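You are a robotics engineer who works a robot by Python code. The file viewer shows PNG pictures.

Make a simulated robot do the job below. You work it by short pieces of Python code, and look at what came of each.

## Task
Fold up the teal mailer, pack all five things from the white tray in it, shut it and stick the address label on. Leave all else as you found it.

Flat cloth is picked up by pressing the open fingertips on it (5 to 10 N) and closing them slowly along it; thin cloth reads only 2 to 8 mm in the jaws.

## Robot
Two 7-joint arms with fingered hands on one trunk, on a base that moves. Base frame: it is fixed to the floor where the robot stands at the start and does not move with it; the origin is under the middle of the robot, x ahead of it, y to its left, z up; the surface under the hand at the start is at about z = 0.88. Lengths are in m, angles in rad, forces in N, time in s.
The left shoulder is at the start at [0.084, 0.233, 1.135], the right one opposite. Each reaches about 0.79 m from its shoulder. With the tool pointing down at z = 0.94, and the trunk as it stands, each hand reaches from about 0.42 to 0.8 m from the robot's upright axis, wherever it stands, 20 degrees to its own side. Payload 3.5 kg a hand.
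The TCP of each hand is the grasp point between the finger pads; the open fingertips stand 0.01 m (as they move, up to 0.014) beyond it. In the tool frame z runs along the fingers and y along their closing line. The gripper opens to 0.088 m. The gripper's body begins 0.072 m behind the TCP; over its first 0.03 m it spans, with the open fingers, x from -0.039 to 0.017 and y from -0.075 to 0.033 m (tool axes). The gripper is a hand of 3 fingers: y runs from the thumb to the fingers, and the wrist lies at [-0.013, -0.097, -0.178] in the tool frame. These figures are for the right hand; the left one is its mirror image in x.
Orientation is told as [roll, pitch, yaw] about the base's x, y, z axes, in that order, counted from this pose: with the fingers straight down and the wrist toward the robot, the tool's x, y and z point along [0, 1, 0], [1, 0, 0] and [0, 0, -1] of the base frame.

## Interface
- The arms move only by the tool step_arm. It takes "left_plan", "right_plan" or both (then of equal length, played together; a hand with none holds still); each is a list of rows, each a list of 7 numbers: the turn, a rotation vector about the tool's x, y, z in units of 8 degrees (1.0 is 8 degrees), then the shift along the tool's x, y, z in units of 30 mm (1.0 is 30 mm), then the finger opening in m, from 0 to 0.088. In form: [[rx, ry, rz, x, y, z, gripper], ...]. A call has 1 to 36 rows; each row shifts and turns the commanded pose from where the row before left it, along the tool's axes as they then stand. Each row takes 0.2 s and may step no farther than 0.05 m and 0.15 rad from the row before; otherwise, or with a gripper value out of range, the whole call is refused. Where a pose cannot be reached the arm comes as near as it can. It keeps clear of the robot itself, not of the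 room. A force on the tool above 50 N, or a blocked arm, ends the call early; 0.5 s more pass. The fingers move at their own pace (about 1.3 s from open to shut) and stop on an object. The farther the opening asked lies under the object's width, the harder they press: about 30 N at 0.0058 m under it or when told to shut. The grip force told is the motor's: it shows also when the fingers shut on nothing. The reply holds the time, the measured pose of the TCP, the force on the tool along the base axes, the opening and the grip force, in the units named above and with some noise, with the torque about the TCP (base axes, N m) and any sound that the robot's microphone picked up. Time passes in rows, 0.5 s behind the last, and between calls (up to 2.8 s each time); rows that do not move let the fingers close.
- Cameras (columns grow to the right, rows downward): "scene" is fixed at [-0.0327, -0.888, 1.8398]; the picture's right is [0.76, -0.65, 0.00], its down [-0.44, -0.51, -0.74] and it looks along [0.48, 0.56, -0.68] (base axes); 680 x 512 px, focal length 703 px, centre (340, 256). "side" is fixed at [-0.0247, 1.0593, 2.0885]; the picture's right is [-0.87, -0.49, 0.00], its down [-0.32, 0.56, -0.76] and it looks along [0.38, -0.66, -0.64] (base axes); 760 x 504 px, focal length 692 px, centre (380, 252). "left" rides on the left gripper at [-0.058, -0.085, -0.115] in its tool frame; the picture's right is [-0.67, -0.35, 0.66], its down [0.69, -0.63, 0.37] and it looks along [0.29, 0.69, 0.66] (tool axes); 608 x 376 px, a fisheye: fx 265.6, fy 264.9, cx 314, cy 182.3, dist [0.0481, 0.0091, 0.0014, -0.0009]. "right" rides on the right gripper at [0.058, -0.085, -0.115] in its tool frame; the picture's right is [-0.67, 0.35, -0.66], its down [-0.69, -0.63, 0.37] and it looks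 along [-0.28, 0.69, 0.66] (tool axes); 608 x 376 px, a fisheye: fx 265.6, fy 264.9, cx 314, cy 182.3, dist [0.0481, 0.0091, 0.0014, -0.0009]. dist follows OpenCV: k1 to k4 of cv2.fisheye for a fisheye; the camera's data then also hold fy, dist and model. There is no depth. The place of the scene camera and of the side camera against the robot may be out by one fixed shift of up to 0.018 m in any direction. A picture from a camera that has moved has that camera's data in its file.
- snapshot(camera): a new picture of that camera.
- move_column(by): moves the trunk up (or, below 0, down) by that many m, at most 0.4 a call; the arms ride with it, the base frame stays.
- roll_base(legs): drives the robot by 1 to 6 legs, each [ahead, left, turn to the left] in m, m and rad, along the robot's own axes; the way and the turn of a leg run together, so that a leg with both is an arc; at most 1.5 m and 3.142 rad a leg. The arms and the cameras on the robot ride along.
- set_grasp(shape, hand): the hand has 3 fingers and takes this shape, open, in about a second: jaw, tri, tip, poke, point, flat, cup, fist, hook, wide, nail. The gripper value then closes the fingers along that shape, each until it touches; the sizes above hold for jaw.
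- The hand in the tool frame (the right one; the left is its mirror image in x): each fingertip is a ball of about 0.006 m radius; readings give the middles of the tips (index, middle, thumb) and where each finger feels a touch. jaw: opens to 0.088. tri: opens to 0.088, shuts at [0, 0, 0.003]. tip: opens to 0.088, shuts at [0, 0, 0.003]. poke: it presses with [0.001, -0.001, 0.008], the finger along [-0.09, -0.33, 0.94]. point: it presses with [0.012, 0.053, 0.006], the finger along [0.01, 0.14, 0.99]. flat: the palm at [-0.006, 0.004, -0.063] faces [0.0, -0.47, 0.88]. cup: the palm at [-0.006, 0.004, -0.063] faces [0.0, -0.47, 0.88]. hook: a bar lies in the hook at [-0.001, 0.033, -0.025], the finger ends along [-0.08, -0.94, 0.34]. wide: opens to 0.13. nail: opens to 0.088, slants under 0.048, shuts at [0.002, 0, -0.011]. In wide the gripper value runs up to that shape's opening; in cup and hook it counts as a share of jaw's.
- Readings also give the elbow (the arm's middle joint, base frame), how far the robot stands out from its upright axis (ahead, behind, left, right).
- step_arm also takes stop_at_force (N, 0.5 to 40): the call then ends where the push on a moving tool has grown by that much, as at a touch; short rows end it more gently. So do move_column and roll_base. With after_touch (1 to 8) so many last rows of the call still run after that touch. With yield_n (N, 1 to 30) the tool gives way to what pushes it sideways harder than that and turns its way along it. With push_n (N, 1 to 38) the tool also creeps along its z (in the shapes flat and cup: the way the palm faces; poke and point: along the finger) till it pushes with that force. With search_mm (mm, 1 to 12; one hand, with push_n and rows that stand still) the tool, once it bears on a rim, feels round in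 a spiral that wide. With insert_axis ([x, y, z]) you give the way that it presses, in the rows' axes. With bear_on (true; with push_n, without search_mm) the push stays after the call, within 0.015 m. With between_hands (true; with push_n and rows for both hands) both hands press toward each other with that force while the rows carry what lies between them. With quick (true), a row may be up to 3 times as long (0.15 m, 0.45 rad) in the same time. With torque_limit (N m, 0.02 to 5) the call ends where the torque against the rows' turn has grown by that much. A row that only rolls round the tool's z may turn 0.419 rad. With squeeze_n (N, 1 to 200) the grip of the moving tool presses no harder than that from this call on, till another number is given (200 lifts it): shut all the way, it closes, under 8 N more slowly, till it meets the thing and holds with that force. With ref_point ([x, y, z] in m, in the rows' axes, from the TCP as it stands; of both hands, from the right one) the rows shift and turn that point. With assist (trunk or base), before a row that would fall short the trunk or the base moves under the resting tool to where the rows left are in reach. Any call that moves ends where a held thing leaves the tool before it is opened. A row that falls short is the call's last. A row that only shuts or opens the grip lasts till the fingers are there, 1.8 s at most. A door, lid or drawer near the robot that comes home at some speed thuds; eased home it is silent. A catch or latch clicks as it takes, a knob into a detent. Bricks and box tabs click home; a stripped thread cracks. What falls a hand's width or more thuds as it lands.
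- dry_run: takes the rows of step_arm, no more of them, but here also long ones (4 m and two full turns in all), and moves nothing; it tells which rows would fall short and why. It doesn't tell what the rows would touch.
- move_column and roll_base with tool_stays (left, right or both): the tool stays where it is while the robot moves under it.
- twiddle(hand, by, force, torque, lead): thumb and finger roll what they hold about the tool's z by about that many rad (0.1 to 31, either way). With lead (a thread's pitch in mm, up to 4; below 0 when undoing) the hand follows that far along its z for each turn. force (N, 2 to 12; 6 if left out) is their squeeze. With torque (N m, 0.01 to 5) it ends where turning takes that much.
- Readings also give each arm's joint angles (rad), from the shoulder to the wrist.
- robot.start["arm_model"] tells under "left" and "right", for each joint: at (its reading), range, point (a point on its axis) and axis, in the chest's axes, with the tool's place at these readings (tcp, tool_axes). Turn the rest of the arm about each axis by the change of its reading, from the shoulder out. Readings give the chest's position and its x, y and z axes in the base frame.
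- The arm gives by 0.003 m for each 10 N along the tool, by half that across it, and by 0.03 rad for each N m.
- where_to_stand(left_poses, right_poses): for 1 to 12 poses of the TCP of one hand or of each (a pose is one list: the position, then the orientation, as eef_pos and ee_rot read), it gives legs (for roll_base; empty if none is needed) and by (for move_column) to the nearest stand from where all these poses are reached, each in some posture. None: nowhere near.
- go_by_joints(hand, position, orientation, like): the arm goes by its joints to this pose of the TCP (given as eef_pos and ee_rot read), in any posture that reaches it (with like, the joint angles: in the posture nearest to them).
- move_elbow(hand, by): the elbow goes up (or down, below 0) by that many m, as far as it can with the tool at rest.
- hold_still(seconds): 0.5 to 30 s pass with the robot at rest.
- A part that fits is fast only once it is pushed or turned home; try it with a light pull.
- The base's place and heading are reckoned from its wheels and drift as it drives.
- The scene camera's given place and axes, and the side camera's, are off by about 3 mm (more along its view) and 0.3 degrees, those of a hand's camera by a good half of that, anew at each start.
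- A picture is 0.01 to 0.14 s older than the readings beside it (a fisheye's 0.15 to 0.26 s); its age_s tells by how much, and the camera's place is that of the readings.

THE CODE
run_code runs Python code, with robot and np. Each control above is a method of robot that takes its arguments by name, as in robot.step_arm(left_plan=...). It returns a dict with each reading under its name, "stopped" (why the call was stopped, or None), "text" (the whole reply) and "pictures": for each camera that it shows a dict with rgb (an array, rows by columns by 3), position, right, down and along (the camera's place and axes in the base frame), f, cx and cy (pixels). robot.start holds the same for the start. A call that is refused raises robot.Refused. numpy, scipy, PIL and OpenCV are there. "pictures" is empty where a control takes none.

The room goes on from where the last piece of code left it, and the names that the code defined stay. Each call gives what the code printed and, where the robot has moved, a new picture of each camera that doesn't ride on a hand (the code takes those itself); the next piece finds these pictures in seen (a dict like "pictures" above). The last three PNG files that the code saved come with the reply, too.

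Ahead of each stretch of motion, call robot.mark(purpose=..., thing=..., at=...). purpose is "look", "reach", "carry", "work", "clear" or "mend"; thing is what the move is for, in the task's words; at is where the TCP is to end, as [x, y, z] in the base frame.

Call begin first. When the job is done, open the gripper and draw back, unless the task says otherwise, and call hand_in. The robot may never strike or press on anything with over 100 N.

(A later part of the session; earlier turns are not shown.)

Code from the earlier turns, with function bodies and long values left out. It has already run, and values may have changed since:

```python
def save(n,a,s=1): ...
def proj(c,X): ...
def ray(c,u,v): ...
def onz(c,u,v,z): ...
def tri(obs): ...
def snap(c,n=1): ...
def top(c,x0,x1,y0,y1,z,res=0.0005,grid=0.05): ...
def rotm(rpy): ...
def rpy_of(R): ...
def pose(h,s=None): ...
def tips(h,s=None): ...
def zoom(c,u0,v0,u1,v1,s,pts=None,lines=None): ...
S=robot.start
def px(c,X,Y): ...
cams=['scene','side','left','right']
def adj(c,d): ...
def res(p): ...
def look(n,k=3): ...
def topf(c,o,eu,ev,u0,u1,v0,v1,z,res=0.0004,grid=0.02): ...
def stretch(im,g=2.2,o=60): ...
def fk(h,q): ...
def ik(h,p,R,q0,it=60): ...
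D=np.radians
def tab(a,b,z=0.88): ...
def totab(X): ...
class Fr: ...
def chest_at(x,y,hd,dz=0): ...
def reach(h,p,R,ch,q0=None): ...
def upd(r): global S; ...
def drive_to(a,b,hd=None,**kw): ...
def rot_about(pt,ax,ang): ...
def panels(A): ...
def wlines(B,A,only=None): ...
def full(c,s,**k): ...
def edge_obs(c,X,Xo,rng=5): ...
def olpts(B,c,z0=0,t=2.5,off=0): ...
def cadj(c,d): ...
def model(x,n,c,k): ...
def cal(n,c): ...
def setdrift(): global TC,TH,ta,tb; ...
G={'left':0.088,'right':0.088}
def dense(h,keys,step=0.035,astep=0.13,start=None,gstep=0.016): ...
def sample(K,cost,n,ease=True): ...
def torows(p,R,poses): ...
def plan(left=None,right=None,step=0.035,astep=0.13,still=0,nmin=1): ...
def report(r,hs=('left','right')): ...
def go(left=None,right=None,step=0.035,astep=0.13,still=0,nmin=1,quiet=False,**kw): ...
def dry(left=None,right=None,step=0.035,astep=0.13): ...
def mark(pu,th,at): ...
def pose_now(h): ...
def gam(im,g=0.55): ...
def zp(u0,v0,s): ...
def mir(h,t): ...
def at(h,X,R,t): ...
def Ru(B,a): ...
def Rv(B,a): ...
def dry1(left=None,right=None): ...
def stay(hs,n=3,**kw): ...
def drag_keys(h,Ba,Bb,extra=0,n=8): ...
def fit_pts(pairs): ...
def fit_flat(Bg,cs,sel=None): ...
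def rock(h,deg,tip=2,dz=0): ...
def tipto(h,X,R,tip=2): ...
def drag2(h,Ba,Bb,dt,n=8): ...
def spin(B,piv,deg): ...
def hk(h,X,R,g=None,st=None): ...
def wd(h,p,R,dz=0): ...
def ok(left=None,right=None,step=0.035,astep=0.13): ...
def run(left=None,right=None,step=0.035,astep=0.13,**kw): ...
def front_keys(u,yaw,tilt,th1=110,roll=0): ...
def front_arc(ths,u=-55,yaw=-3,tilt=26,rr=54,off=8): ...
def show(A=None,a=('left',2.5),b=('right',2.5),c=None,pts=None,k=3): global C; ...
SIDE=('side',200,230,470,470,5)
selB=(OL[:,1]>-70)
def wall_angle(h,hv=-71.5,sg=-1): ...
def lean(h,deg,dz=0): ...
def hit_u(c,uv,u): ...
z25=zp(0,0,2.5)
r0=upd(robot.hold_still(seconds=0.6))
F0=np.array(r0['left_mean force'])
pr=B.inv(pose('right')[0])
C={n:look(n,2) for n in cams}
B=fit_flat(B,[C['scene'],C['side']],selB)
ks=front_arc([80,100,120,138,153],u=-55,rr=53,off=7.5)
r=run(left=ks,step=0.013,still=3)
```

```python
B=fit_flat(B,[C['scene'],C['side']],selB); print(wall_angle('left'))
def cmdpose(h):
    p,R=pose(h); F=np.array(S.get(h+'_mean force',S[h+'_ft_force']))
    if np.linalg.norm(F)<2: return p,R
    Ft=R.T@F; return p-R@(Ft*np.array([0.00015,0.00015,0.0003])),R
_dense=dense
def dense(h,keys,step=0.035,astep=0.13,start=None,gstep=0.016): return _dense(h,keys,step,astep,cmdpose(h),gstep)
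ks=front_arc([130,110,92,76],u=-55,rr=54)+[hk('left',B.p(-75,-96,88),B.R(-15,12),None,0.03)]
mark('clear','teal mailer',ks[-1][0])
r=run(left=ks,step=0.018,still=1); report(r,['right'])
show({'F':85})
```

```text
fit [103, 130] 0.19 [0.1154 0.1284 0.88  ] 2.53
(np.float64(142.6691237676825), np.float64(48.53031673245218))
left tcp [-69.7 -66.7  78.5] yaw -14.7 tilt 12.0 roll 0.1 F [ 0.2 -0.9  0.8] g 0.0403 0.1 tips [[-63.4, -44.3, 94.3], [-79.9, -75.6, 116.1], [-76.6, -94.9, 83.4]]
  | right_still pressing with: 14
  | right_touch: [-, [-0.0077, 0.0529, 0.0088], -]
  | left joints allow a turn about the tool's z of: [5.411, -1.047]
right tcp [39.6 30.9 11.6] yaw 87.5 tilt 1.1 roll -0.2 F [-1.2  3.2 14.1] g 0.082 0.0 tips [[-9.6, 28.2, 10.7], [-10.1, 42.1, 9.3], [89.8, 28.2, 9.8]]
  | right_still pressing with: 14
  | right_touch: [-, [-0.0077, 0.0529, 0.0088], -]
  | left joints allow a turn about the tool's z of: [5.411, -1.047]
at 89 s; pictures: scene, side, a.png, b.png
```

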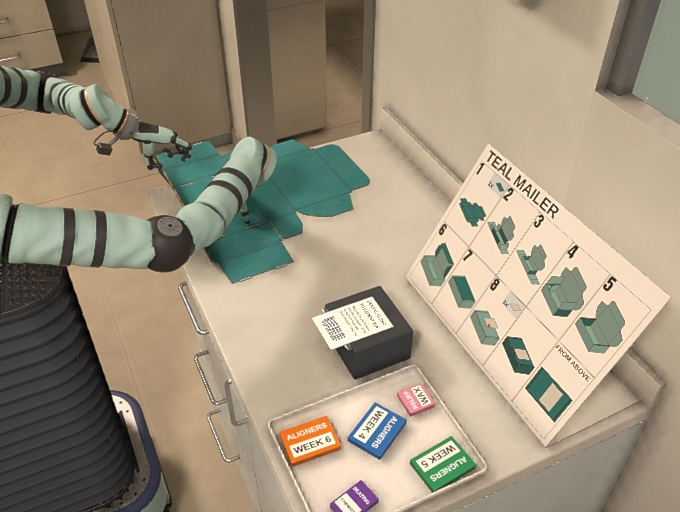

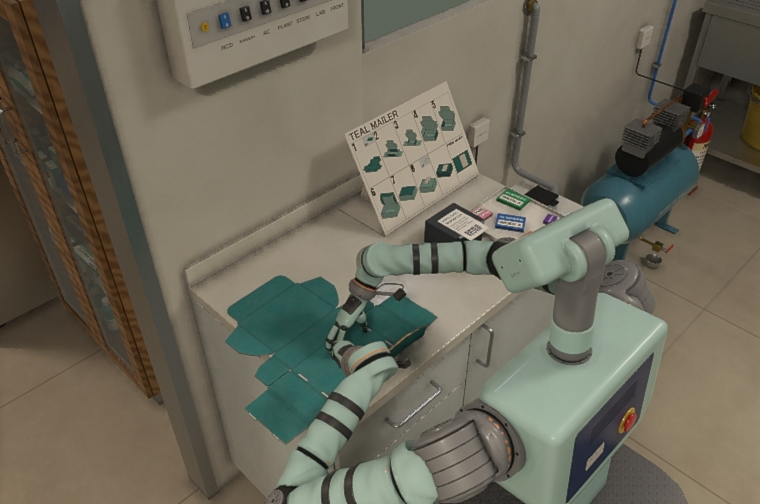

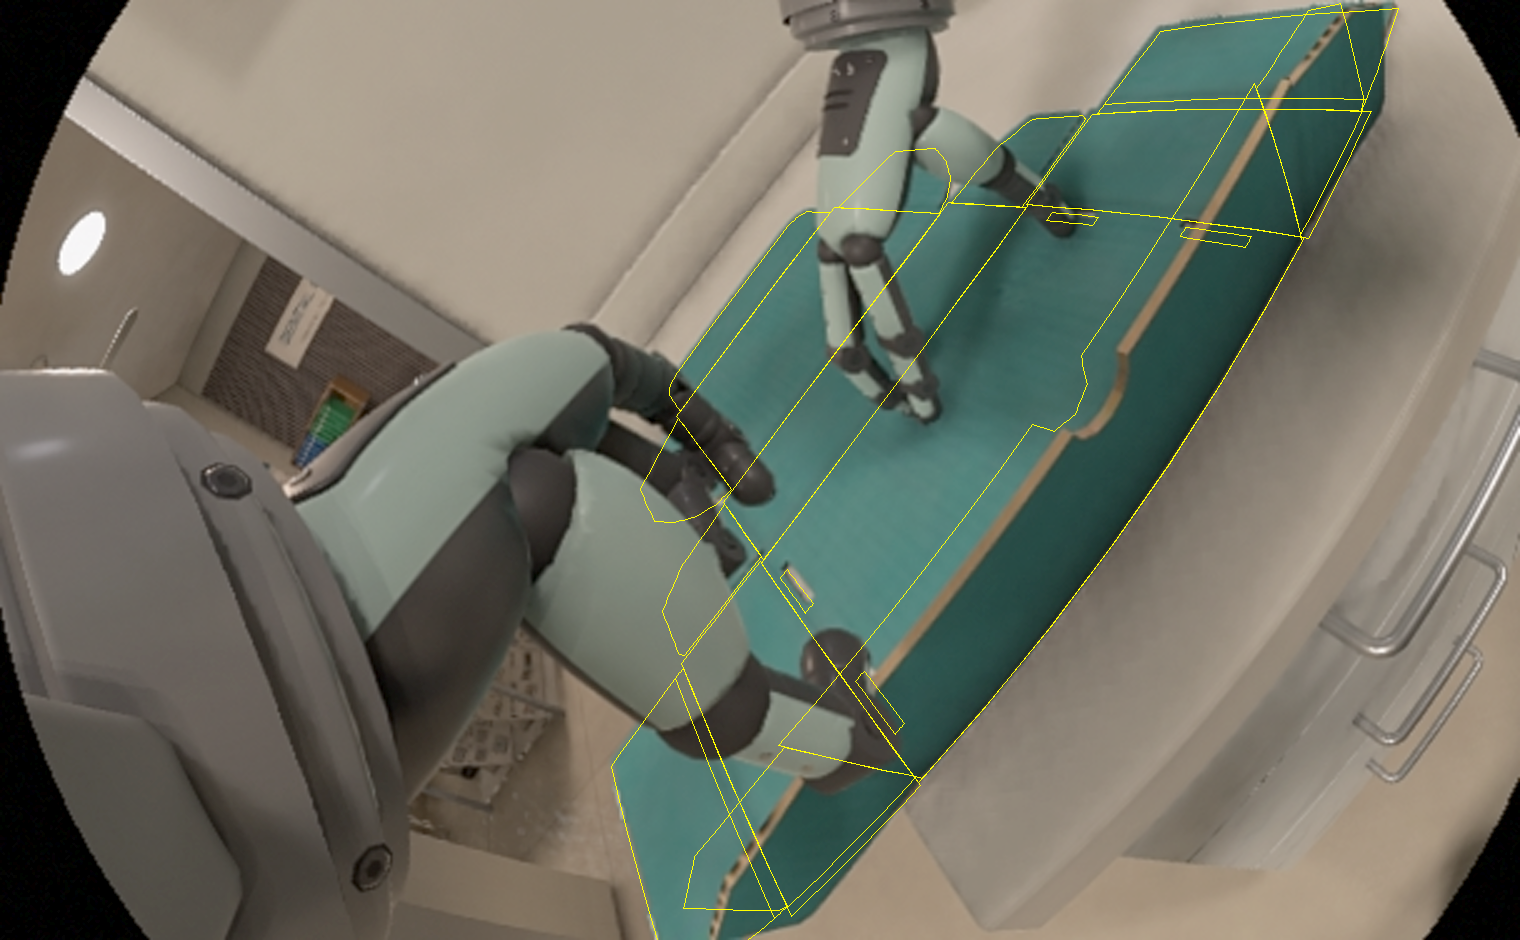

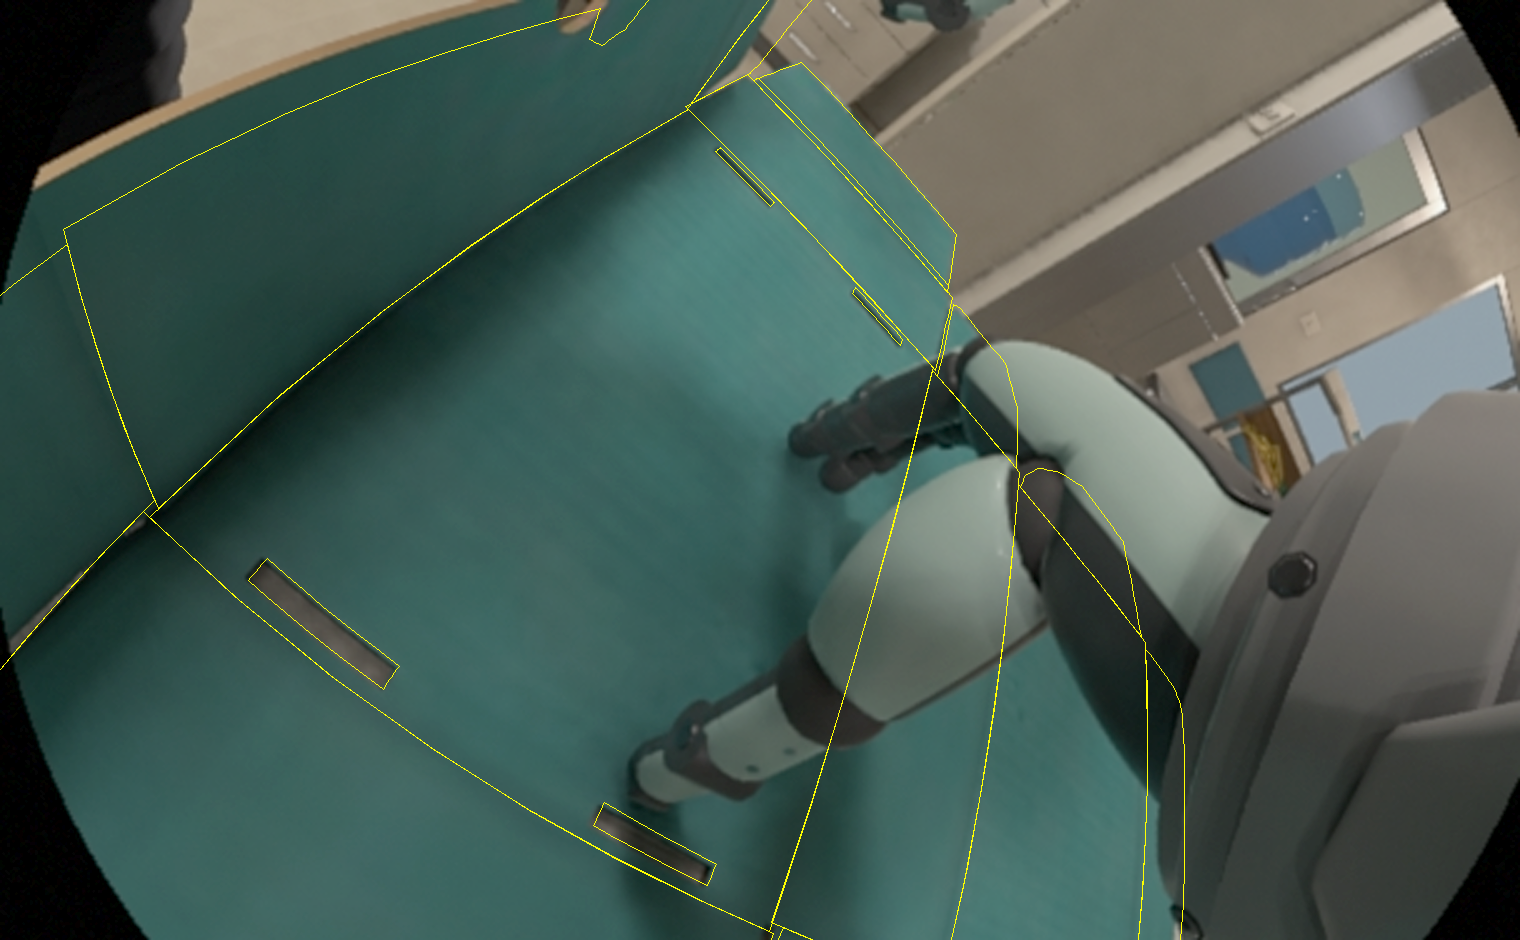

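```python
def ang_from(c,uv,pt,ax_dir,radius,ref):
    # angle of a point that lies at 'radius' from a hinge line along u (ax_dir='u') or v
    best=None
    for a in np.arange(-20,200,0.25):
        t=D(a)
        L=np.array([B.p(s,pt[0]+ref*radius*np.cos(t),pt[1]+radius*np.sin(t)) if ax_dir=='u' else B.p(pt[0]+ref*radius*np.cos(t),s,pt[1]+radius*np.sin(t)) for s in np.arange(-110,111,4)])
        e=np.linalg.norm(proj(c,L)-uv,axis=1).min()
        if best is None or e<best[0]: best=(e,a)
    return best
print(ang_from(C['left'],z25(1200,218),(-71.5,1.5),'u',65.5,-1),ang_from(C['left'],z25(980,535),(-71.5,1.5),'u',65.5,-1),ang_from(C['right'],z25(200,95),(-71.5,1.5),'u',65.5,-1))
```

```text
(np.float64(2.2958697414781666), np.float64(78.75)) (np.float64(1.5907110054117026), np.float64(79.75)) (np.float64(0.37625206018168095), np.float64(8.25))
at 89 s; pictures: none, as the robot has not moved
```

```python
def TJ(g): return np.array([0,-(g/2+0.006),0.003])
def FJ(g): return np.array([-0.002,g/2+0.006,0.003])
def jt(h,X,R,g,st=None,fn=TJ):
    k=(X-R@mir(h,fn(g)),R,g); return k if st is None else k+(st,)
mark('reach','teal mailer',B.p(-150,100,0))
r=upd(robot.set_grasp(shape='jaw',hand='left')); G['left']=0.088
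Ya=-74
ks=[jt('left',B.p(-160,-25,92),B.R(-42,18),0.06),jt('left',B.p(-194,88,28),B.R(Ya,33),0.04),jt('left',B.p(-190,92,-13),B.R(Ya,35),0.04,0.02)]
k2=[jt('left',B.p(u,v,w),B.R(Ya-y,t),0.04) for u,v,w,t,y in [(-170,98,-13,35,0),(-167,99,0,35,0),(-162,99,14,30,1),(-152,97,29,20,3),(-140,94,42,9,5),(-131.5,92,50,0,6)]]
print(ok(left=ks+k2))
kr=lean('right',15)
r=run(left=ks,right=[kr,kr+(1,)],still=1)
r=stay(['right'],3,push_n=14,bear_on=True)
show({'F':79},c=SIDE,pts=tips('left'))
```

```text
True
left tcp [-171.1   97.7    7.1] yaw -74.1 tilt 34.8 roll 0.2 F [-1.   0.1 -0.6] g 0.0394 0.1 tips [[-148.4, 98.3, 19.2], [-151.6, 112.3, 19.5], [-190.7, 92.1, -10.3]]
right tcp [39.9 29.6 11.6] yaw 88.0 tilt -0.7 roll -14.8 F [-2.4  0.4  9.4] g 0.0808 0.1 tips [[-7.9, 27.1, 7.0], [-8.6, 40.8, 9.2], [90.2, 27.6, 11.3]]
  | right_touch: [[0.0061, 0.0475, 0.0065], [-0.0056, 0.051, 0.0104], -]
  | left joints allow a turn about the tool's z of: [0.175, -0.873]
  | right joints allow a turn about the tool's z of: [2.443, -1.222]
right tcp [38.9 28.4  9.8] yaw 88.1 tilt -0.5 roll -14.9 F [-0.7 -1.  13.4] g 0.0804 0.1 tips [[-10.1, 25.9, 5.7], [-10.0, 39.2, 8.7], [89.1, 26.5, 9.3]]
  | left_mean force: [0.25, 0.03, 0.01]
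  | right_mean force: [-0.54, 1.26, 11.41]
  | right_still pressing with: 14
  | right_touch: [[0.0055, 0.0495, 0.0062], [-0.0066, 0.0519, 0.0095], -]
  | right joints allow a turn about the tool's z of: [2.443, -1.222]
at 97 s; pictures: scene, side, a.png, b.png, c.png
```

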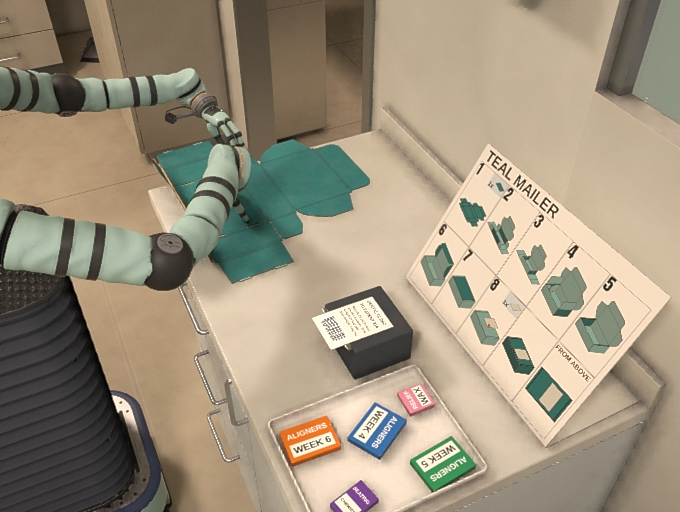

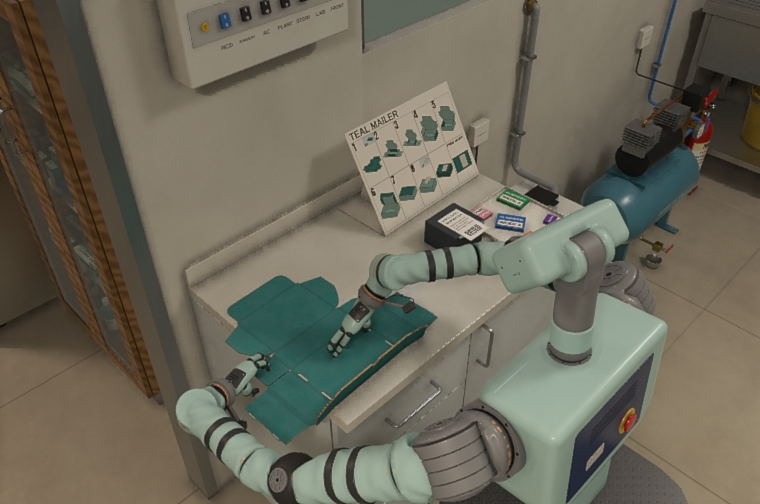

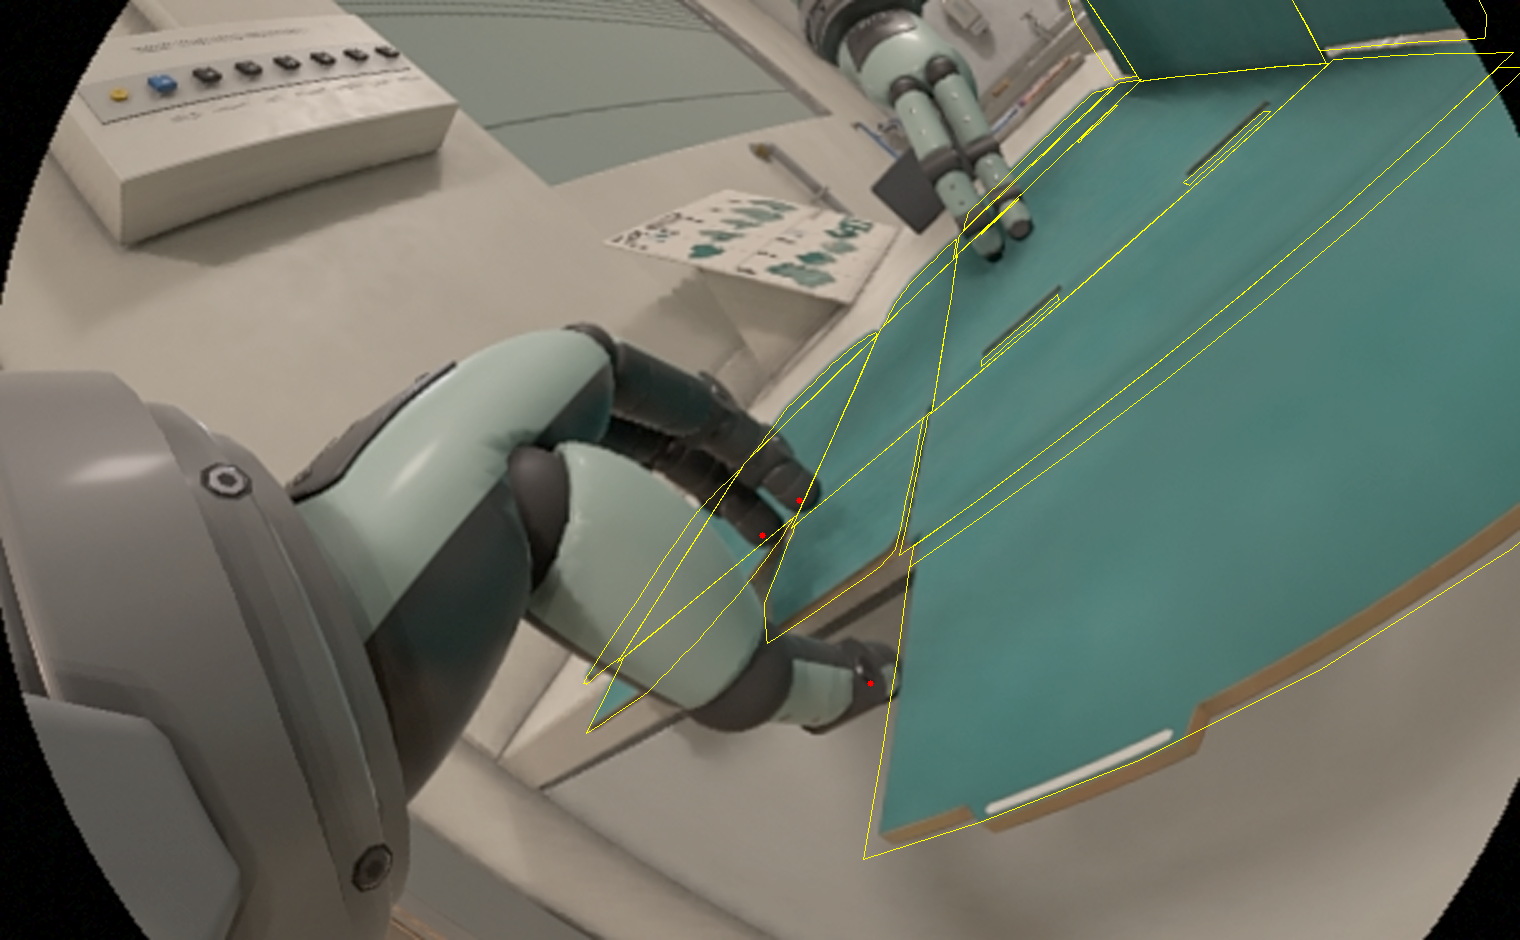

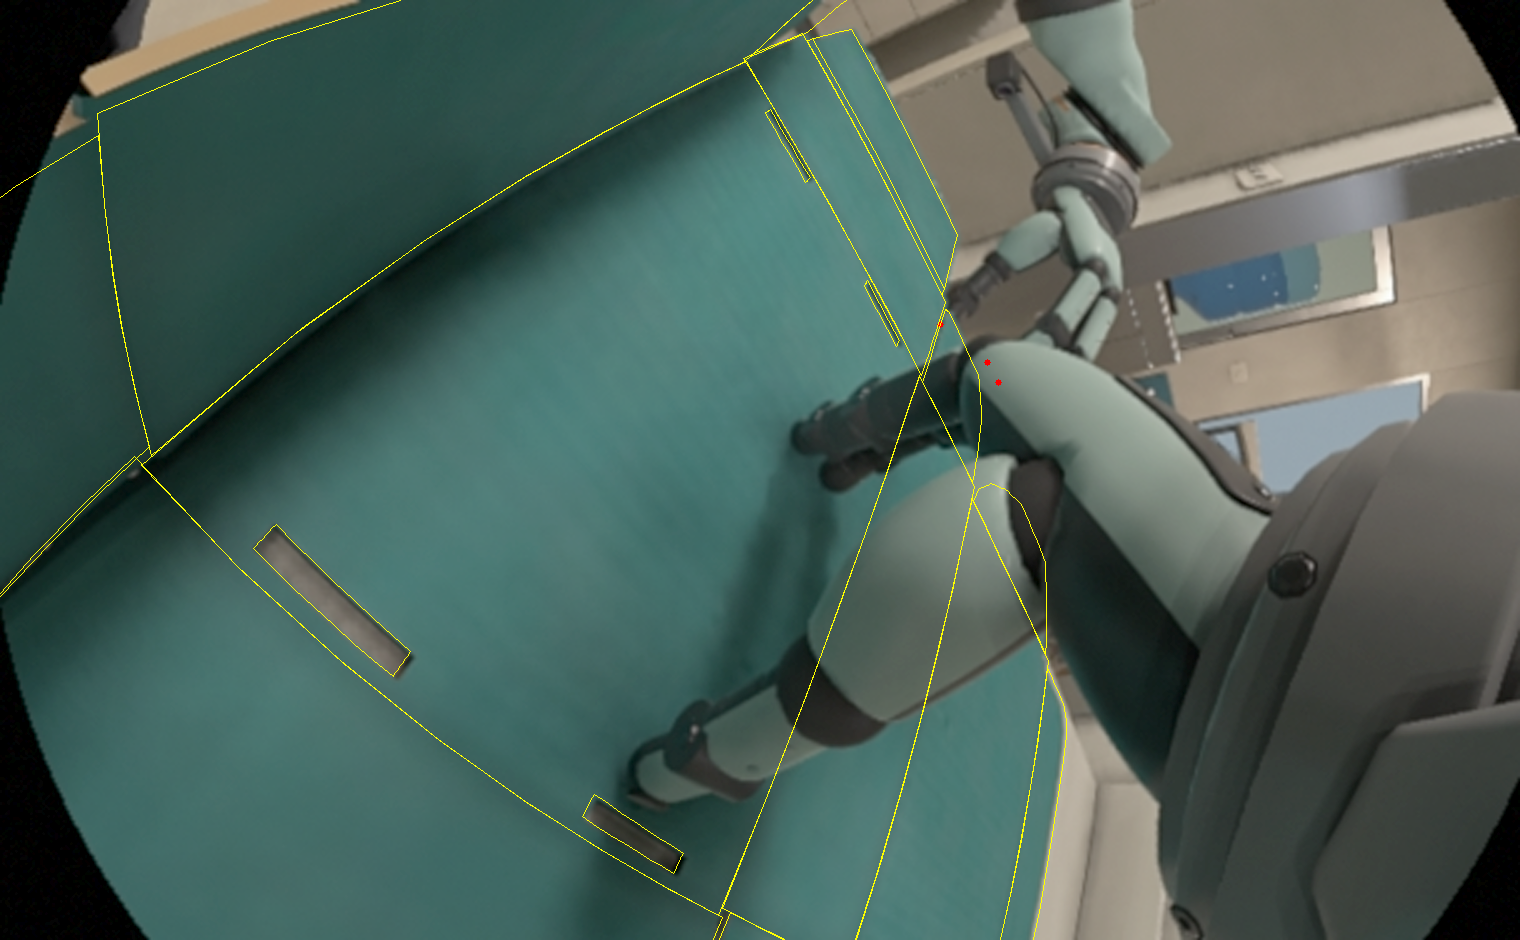

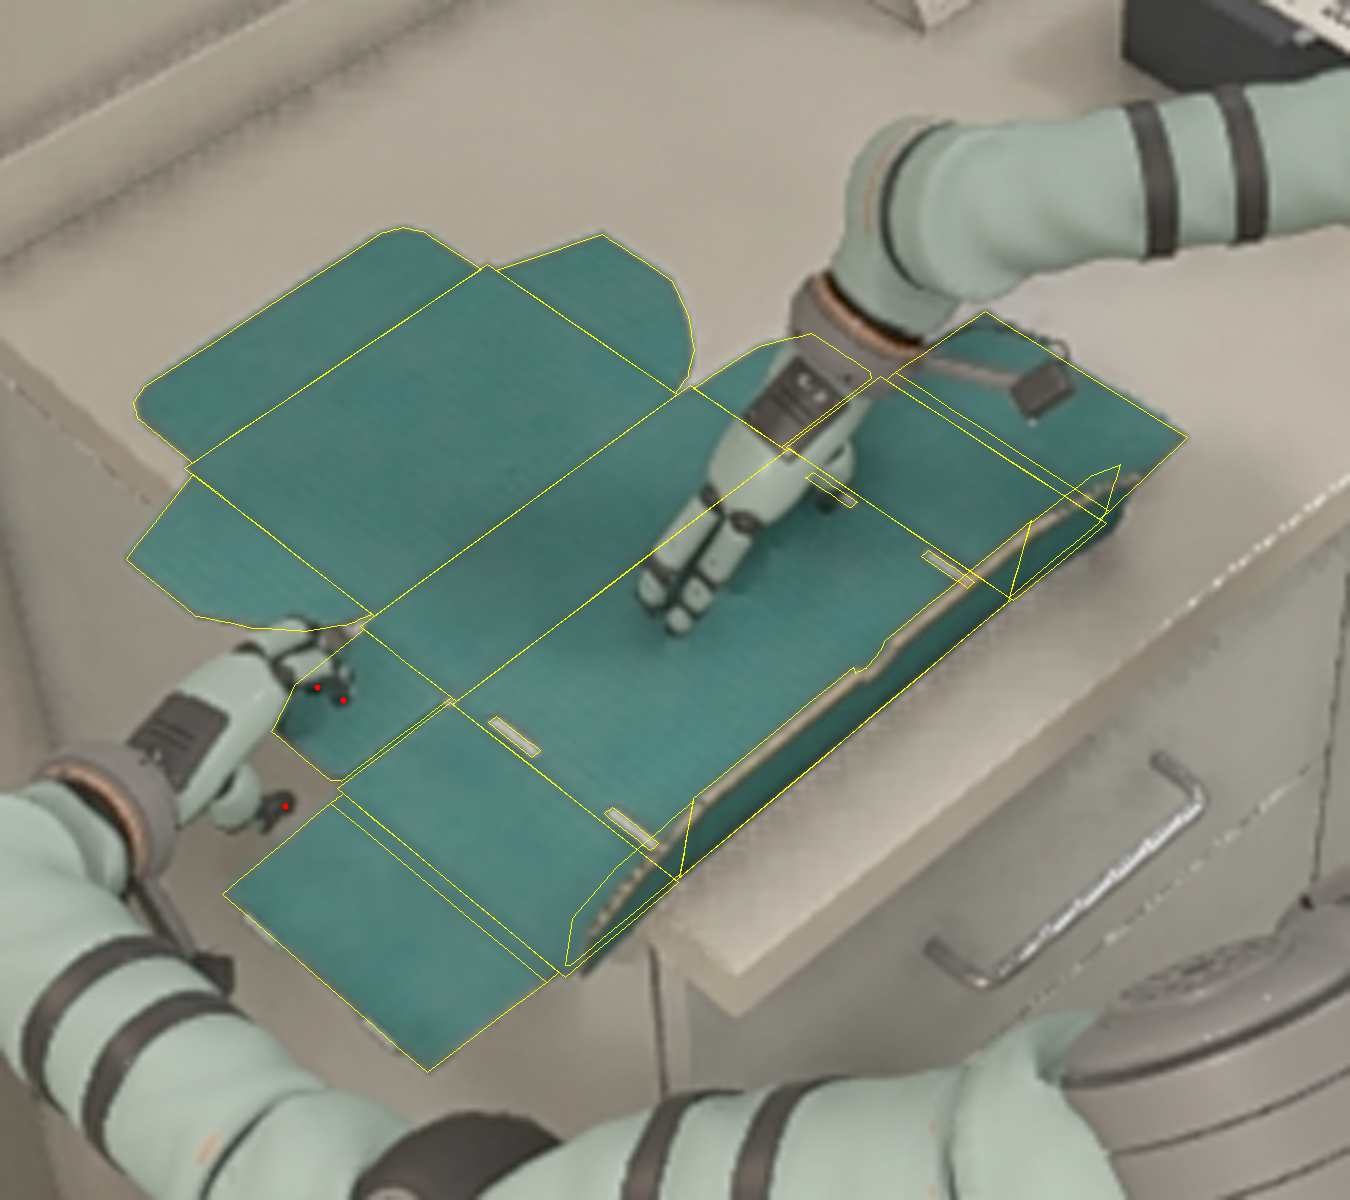

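```python
mark('work','teal mailer',k2[-1][0])
r=run(left=k2,step=0.012,still=1)
show({'F':79,'ebl':72},c=SIDE,pts=tips('left'))
```

```text
left tcp [-107.3   97.8   52.4] yaw -80.0 tilt -0.0 roll 0.0 F [-0.4  0.4  0.4] g 0.0402 0.1 tips [[-81.7, 96.5, 49.8], [-83.4, 110.8, 49.5], [-134.1, 91.9, 49.6]]
  | left_touch: [-, -, [-0.0024, -0.0249, -0.01]]
  | right_still pressing with: 14
  | right_touch: [[0.0075, 0.0497, 0.0054], [-0.0056, 0.0534, 0.0105], -]
  | left joints allow a turn about the tool's z of: [0.349, -2.793]
at 103 s; pictures: scene, side, a.png, b.png, c.png
```

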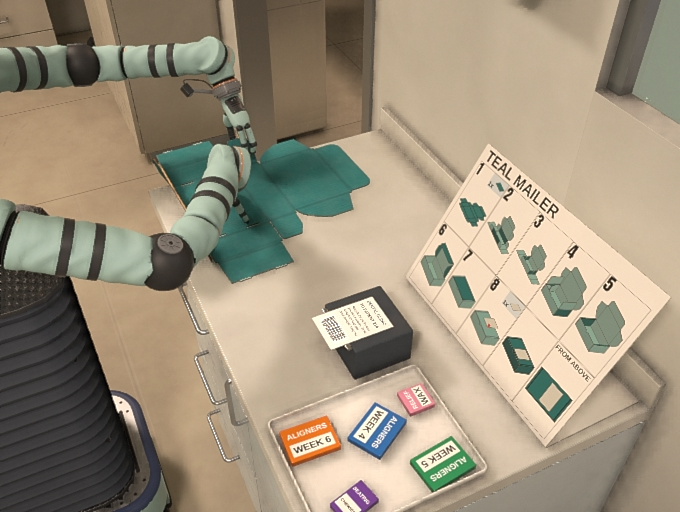

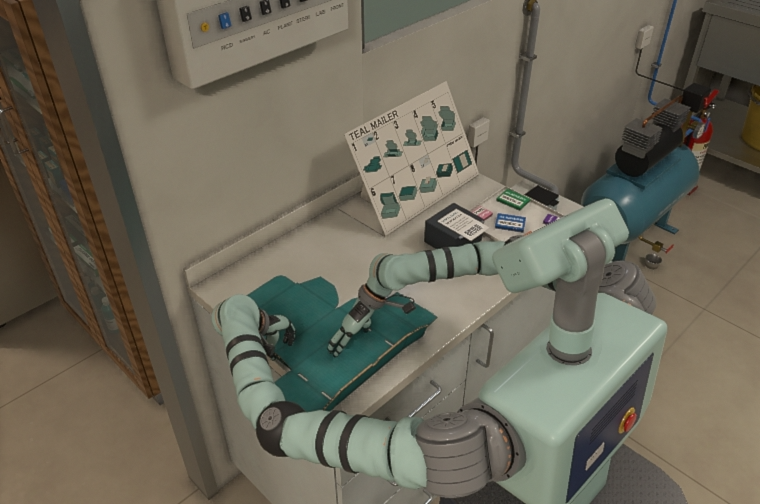

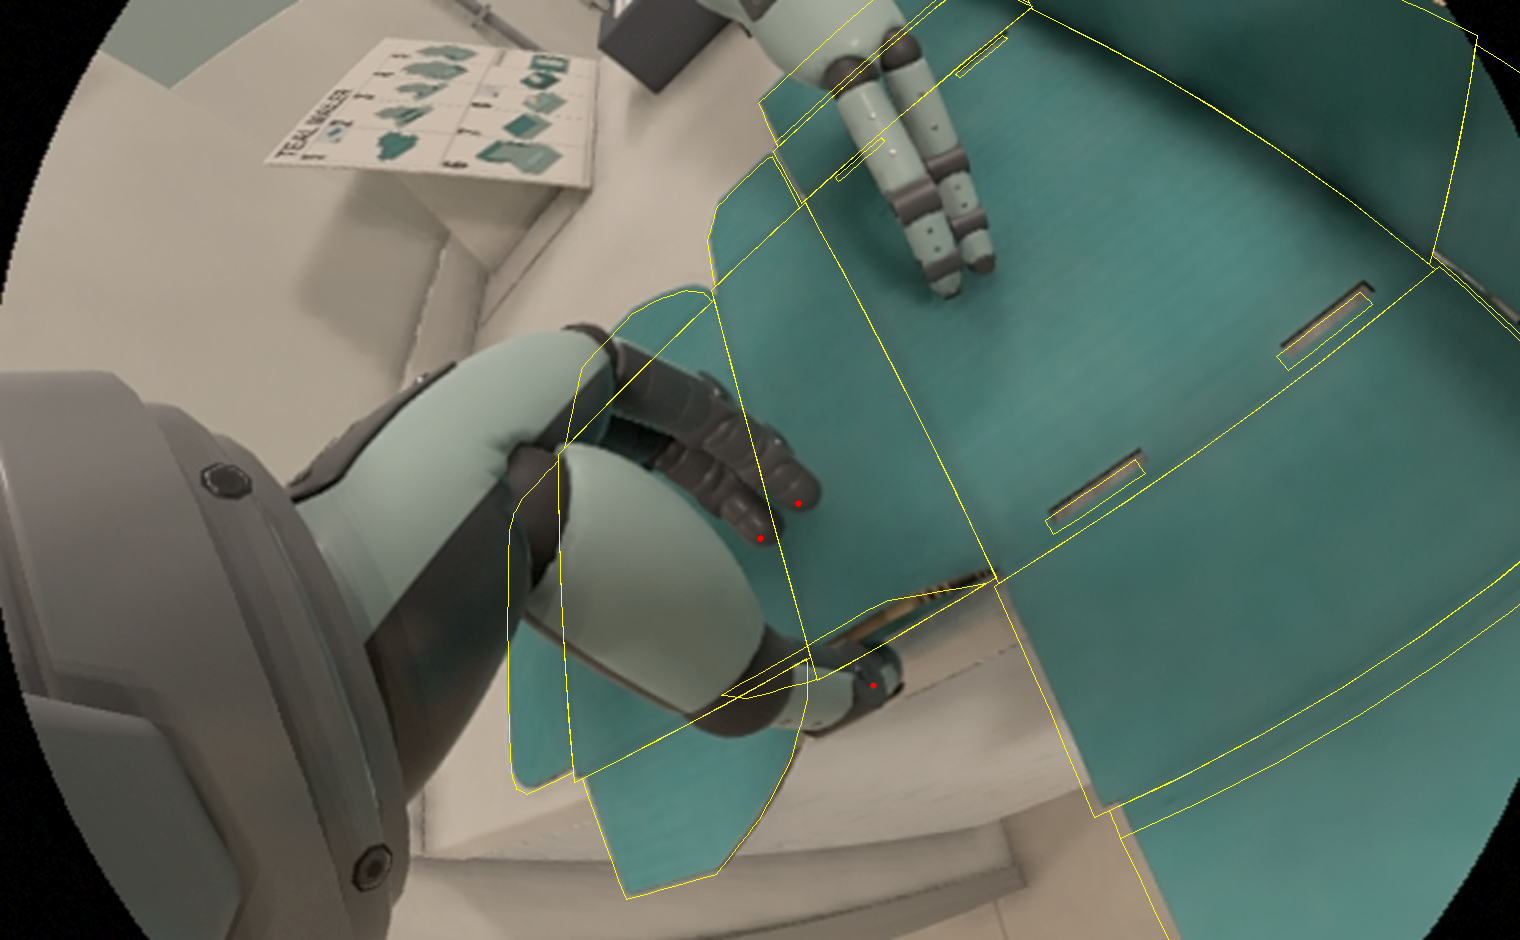

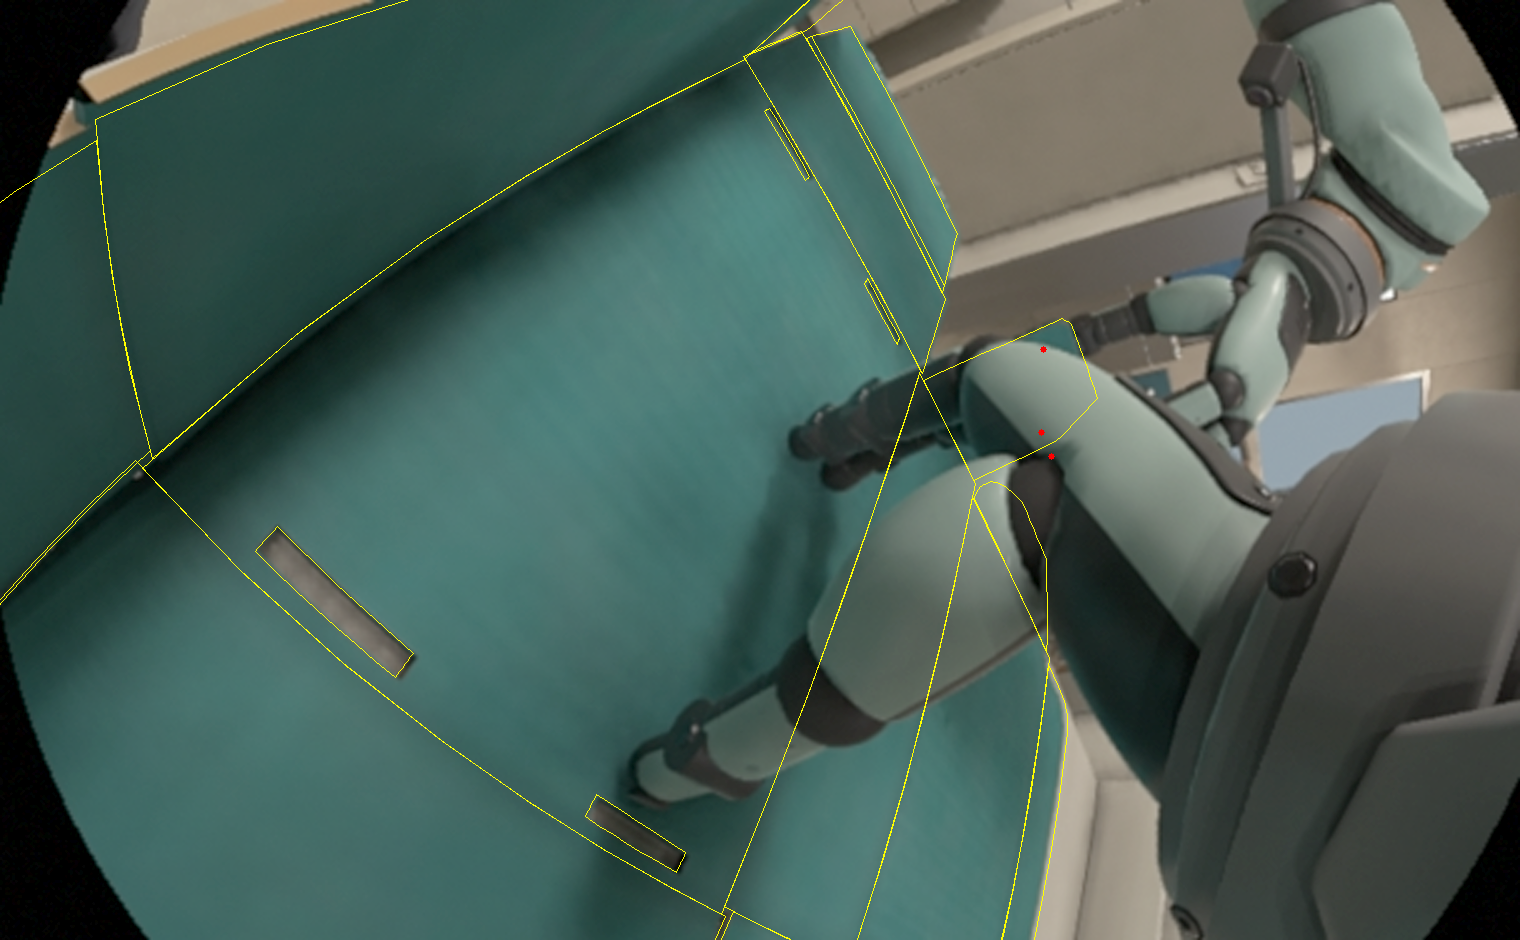

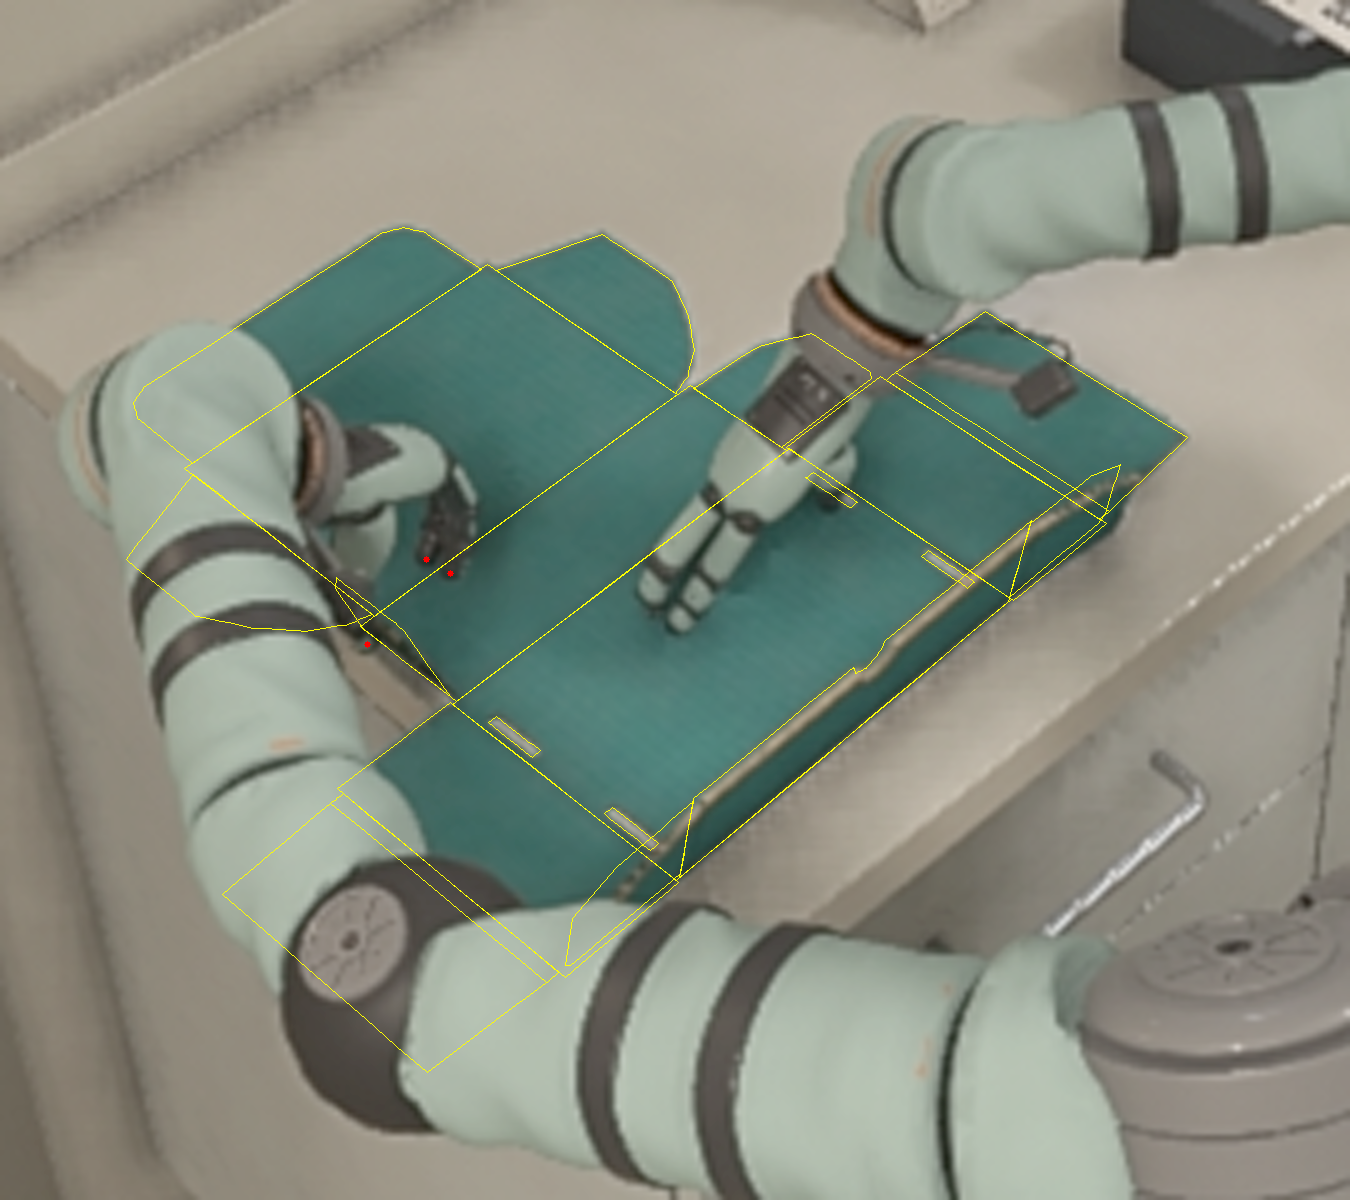

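```python
mark('reach','teal mailer',B.p(-106,96,55))
r=run(left=[(B.p(-107,96,55),B.R(-84),0.012),(None,None,0.0,)],still=3,squeeze_n=12)
print(r['left_fingertips'])
def backwall(th,ph,s=51,rr=26,lean_=0,dy=0):
    t,f=D(th),D(ph); n=s*np.sin(f)
    X=B.p(-106-s*np.cos(f),71.5+rr*np.cos(t)-n*np.sin(t),1.5+rr*np.sin(t)+n*np.cos(t))
    R=B.R(-90+(ph-90)*np.sin(t)+dy,0,lean_); return (X-R@np.array([0,0,0.003]),R,0.0)
ks=[backwall(th,ph,lean_=l,dy=dy) for th,ph,l,dy in [(10,90,1,6),(22,90,3,6),(35,90,5,6),(48,92,7,5)]]
mark('work','teal mailer',ks[-1][0])
r=run(left=ks,step=0.01,still=2); report(r,['right'])
show({'F':78,'ebl':92,'B':48},c=SIDE,pts=tips('left'))
```

```text
left tcp [-107.8   94.    54.7] yaw -84.1 tilt 0.1 roll 0.1 F [-0.3  0.2  0.8] g 0.0131 12.0 tips [[-101.4, 89.8, 54.3], [-99.5, 104.3, 54.8], [-112.6, 92.1, 55.3]]
  | left_mean force: [0.1, 0.69, -0.29]
  | left_touch: [[-0.0042, 0.0015, 0.0019], -, [-0.0018, 0.0001, -0.0008]]
  | right_mean force: [-1.77, -1.25, 13.76]
  | right_still pressing with: 14
  | right_touch: [[0.0079, 0.055, 0.0058], [-0.0055, 0.0529, 0.0091], -]
  | left joints allow a turn about the tool's z of: [0.349, -2.793]
[[-0.0048, 0.006, 0.0004], [0.0094, 0.0093, -0.0001], [-0.0014, -0.0049, -0.0006]]
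left tcp [-104.5   52.6   59.3] yaw -83.5 tilt 0.2 roll 7.2 F [-0.6  4.7  0.6] g 0.008 11.9 tips [[-98.9, 49.0, 57.3], [-97.5, 62.4, 58.7], [-110.0, 53.3, 59.0]]
  | left_mean force: [5.64, -1.11, 0.12]
  | left_touch: [[-0.0049, 0.0022, 0.0017], [0.0084, 0.004, 0.0017], [0.0003, -0.0012, 0.0006]]
  | right_mean force: [-2.39, 3.09, 14.18]
  | right_still pressing with: 14
  | right_touch: [[0.0079, 0.0528, 0.007], -, -]
  | left joints allow a turn about the tool's z of: [3.665, -2.443]
right tcp [37.4 28.9 11.7] yaw 88.1 tilt -0.3 roll -14.7 F [-1.3 -2.8 14.7] g 0.0794 0.1 tips [[-9.9, 27.1, 7.2], [-10.8, 40.2, 10.5], [87.7, 26.9, 11.1]]
  | left_mean force: [5.64, -1.11, 0.12]
  | left_touch: [[-0.0049, 0.0022, 0.0017], [0.0084, 0.004, 0.0017], [0.0003, -0.0012, 0.0006]]
  | right_mean force: [-2.39, 3.09, 14.18]
  | right_still pressing with: 14
  | right_touch: [[0.0079, 0.0528, 0.007], -, -]
  | left joints allow a turn about the tool's z of: [3.665, -2.443]
at 108 s; pictures: scene, side, a.png, b.png, c.png
```

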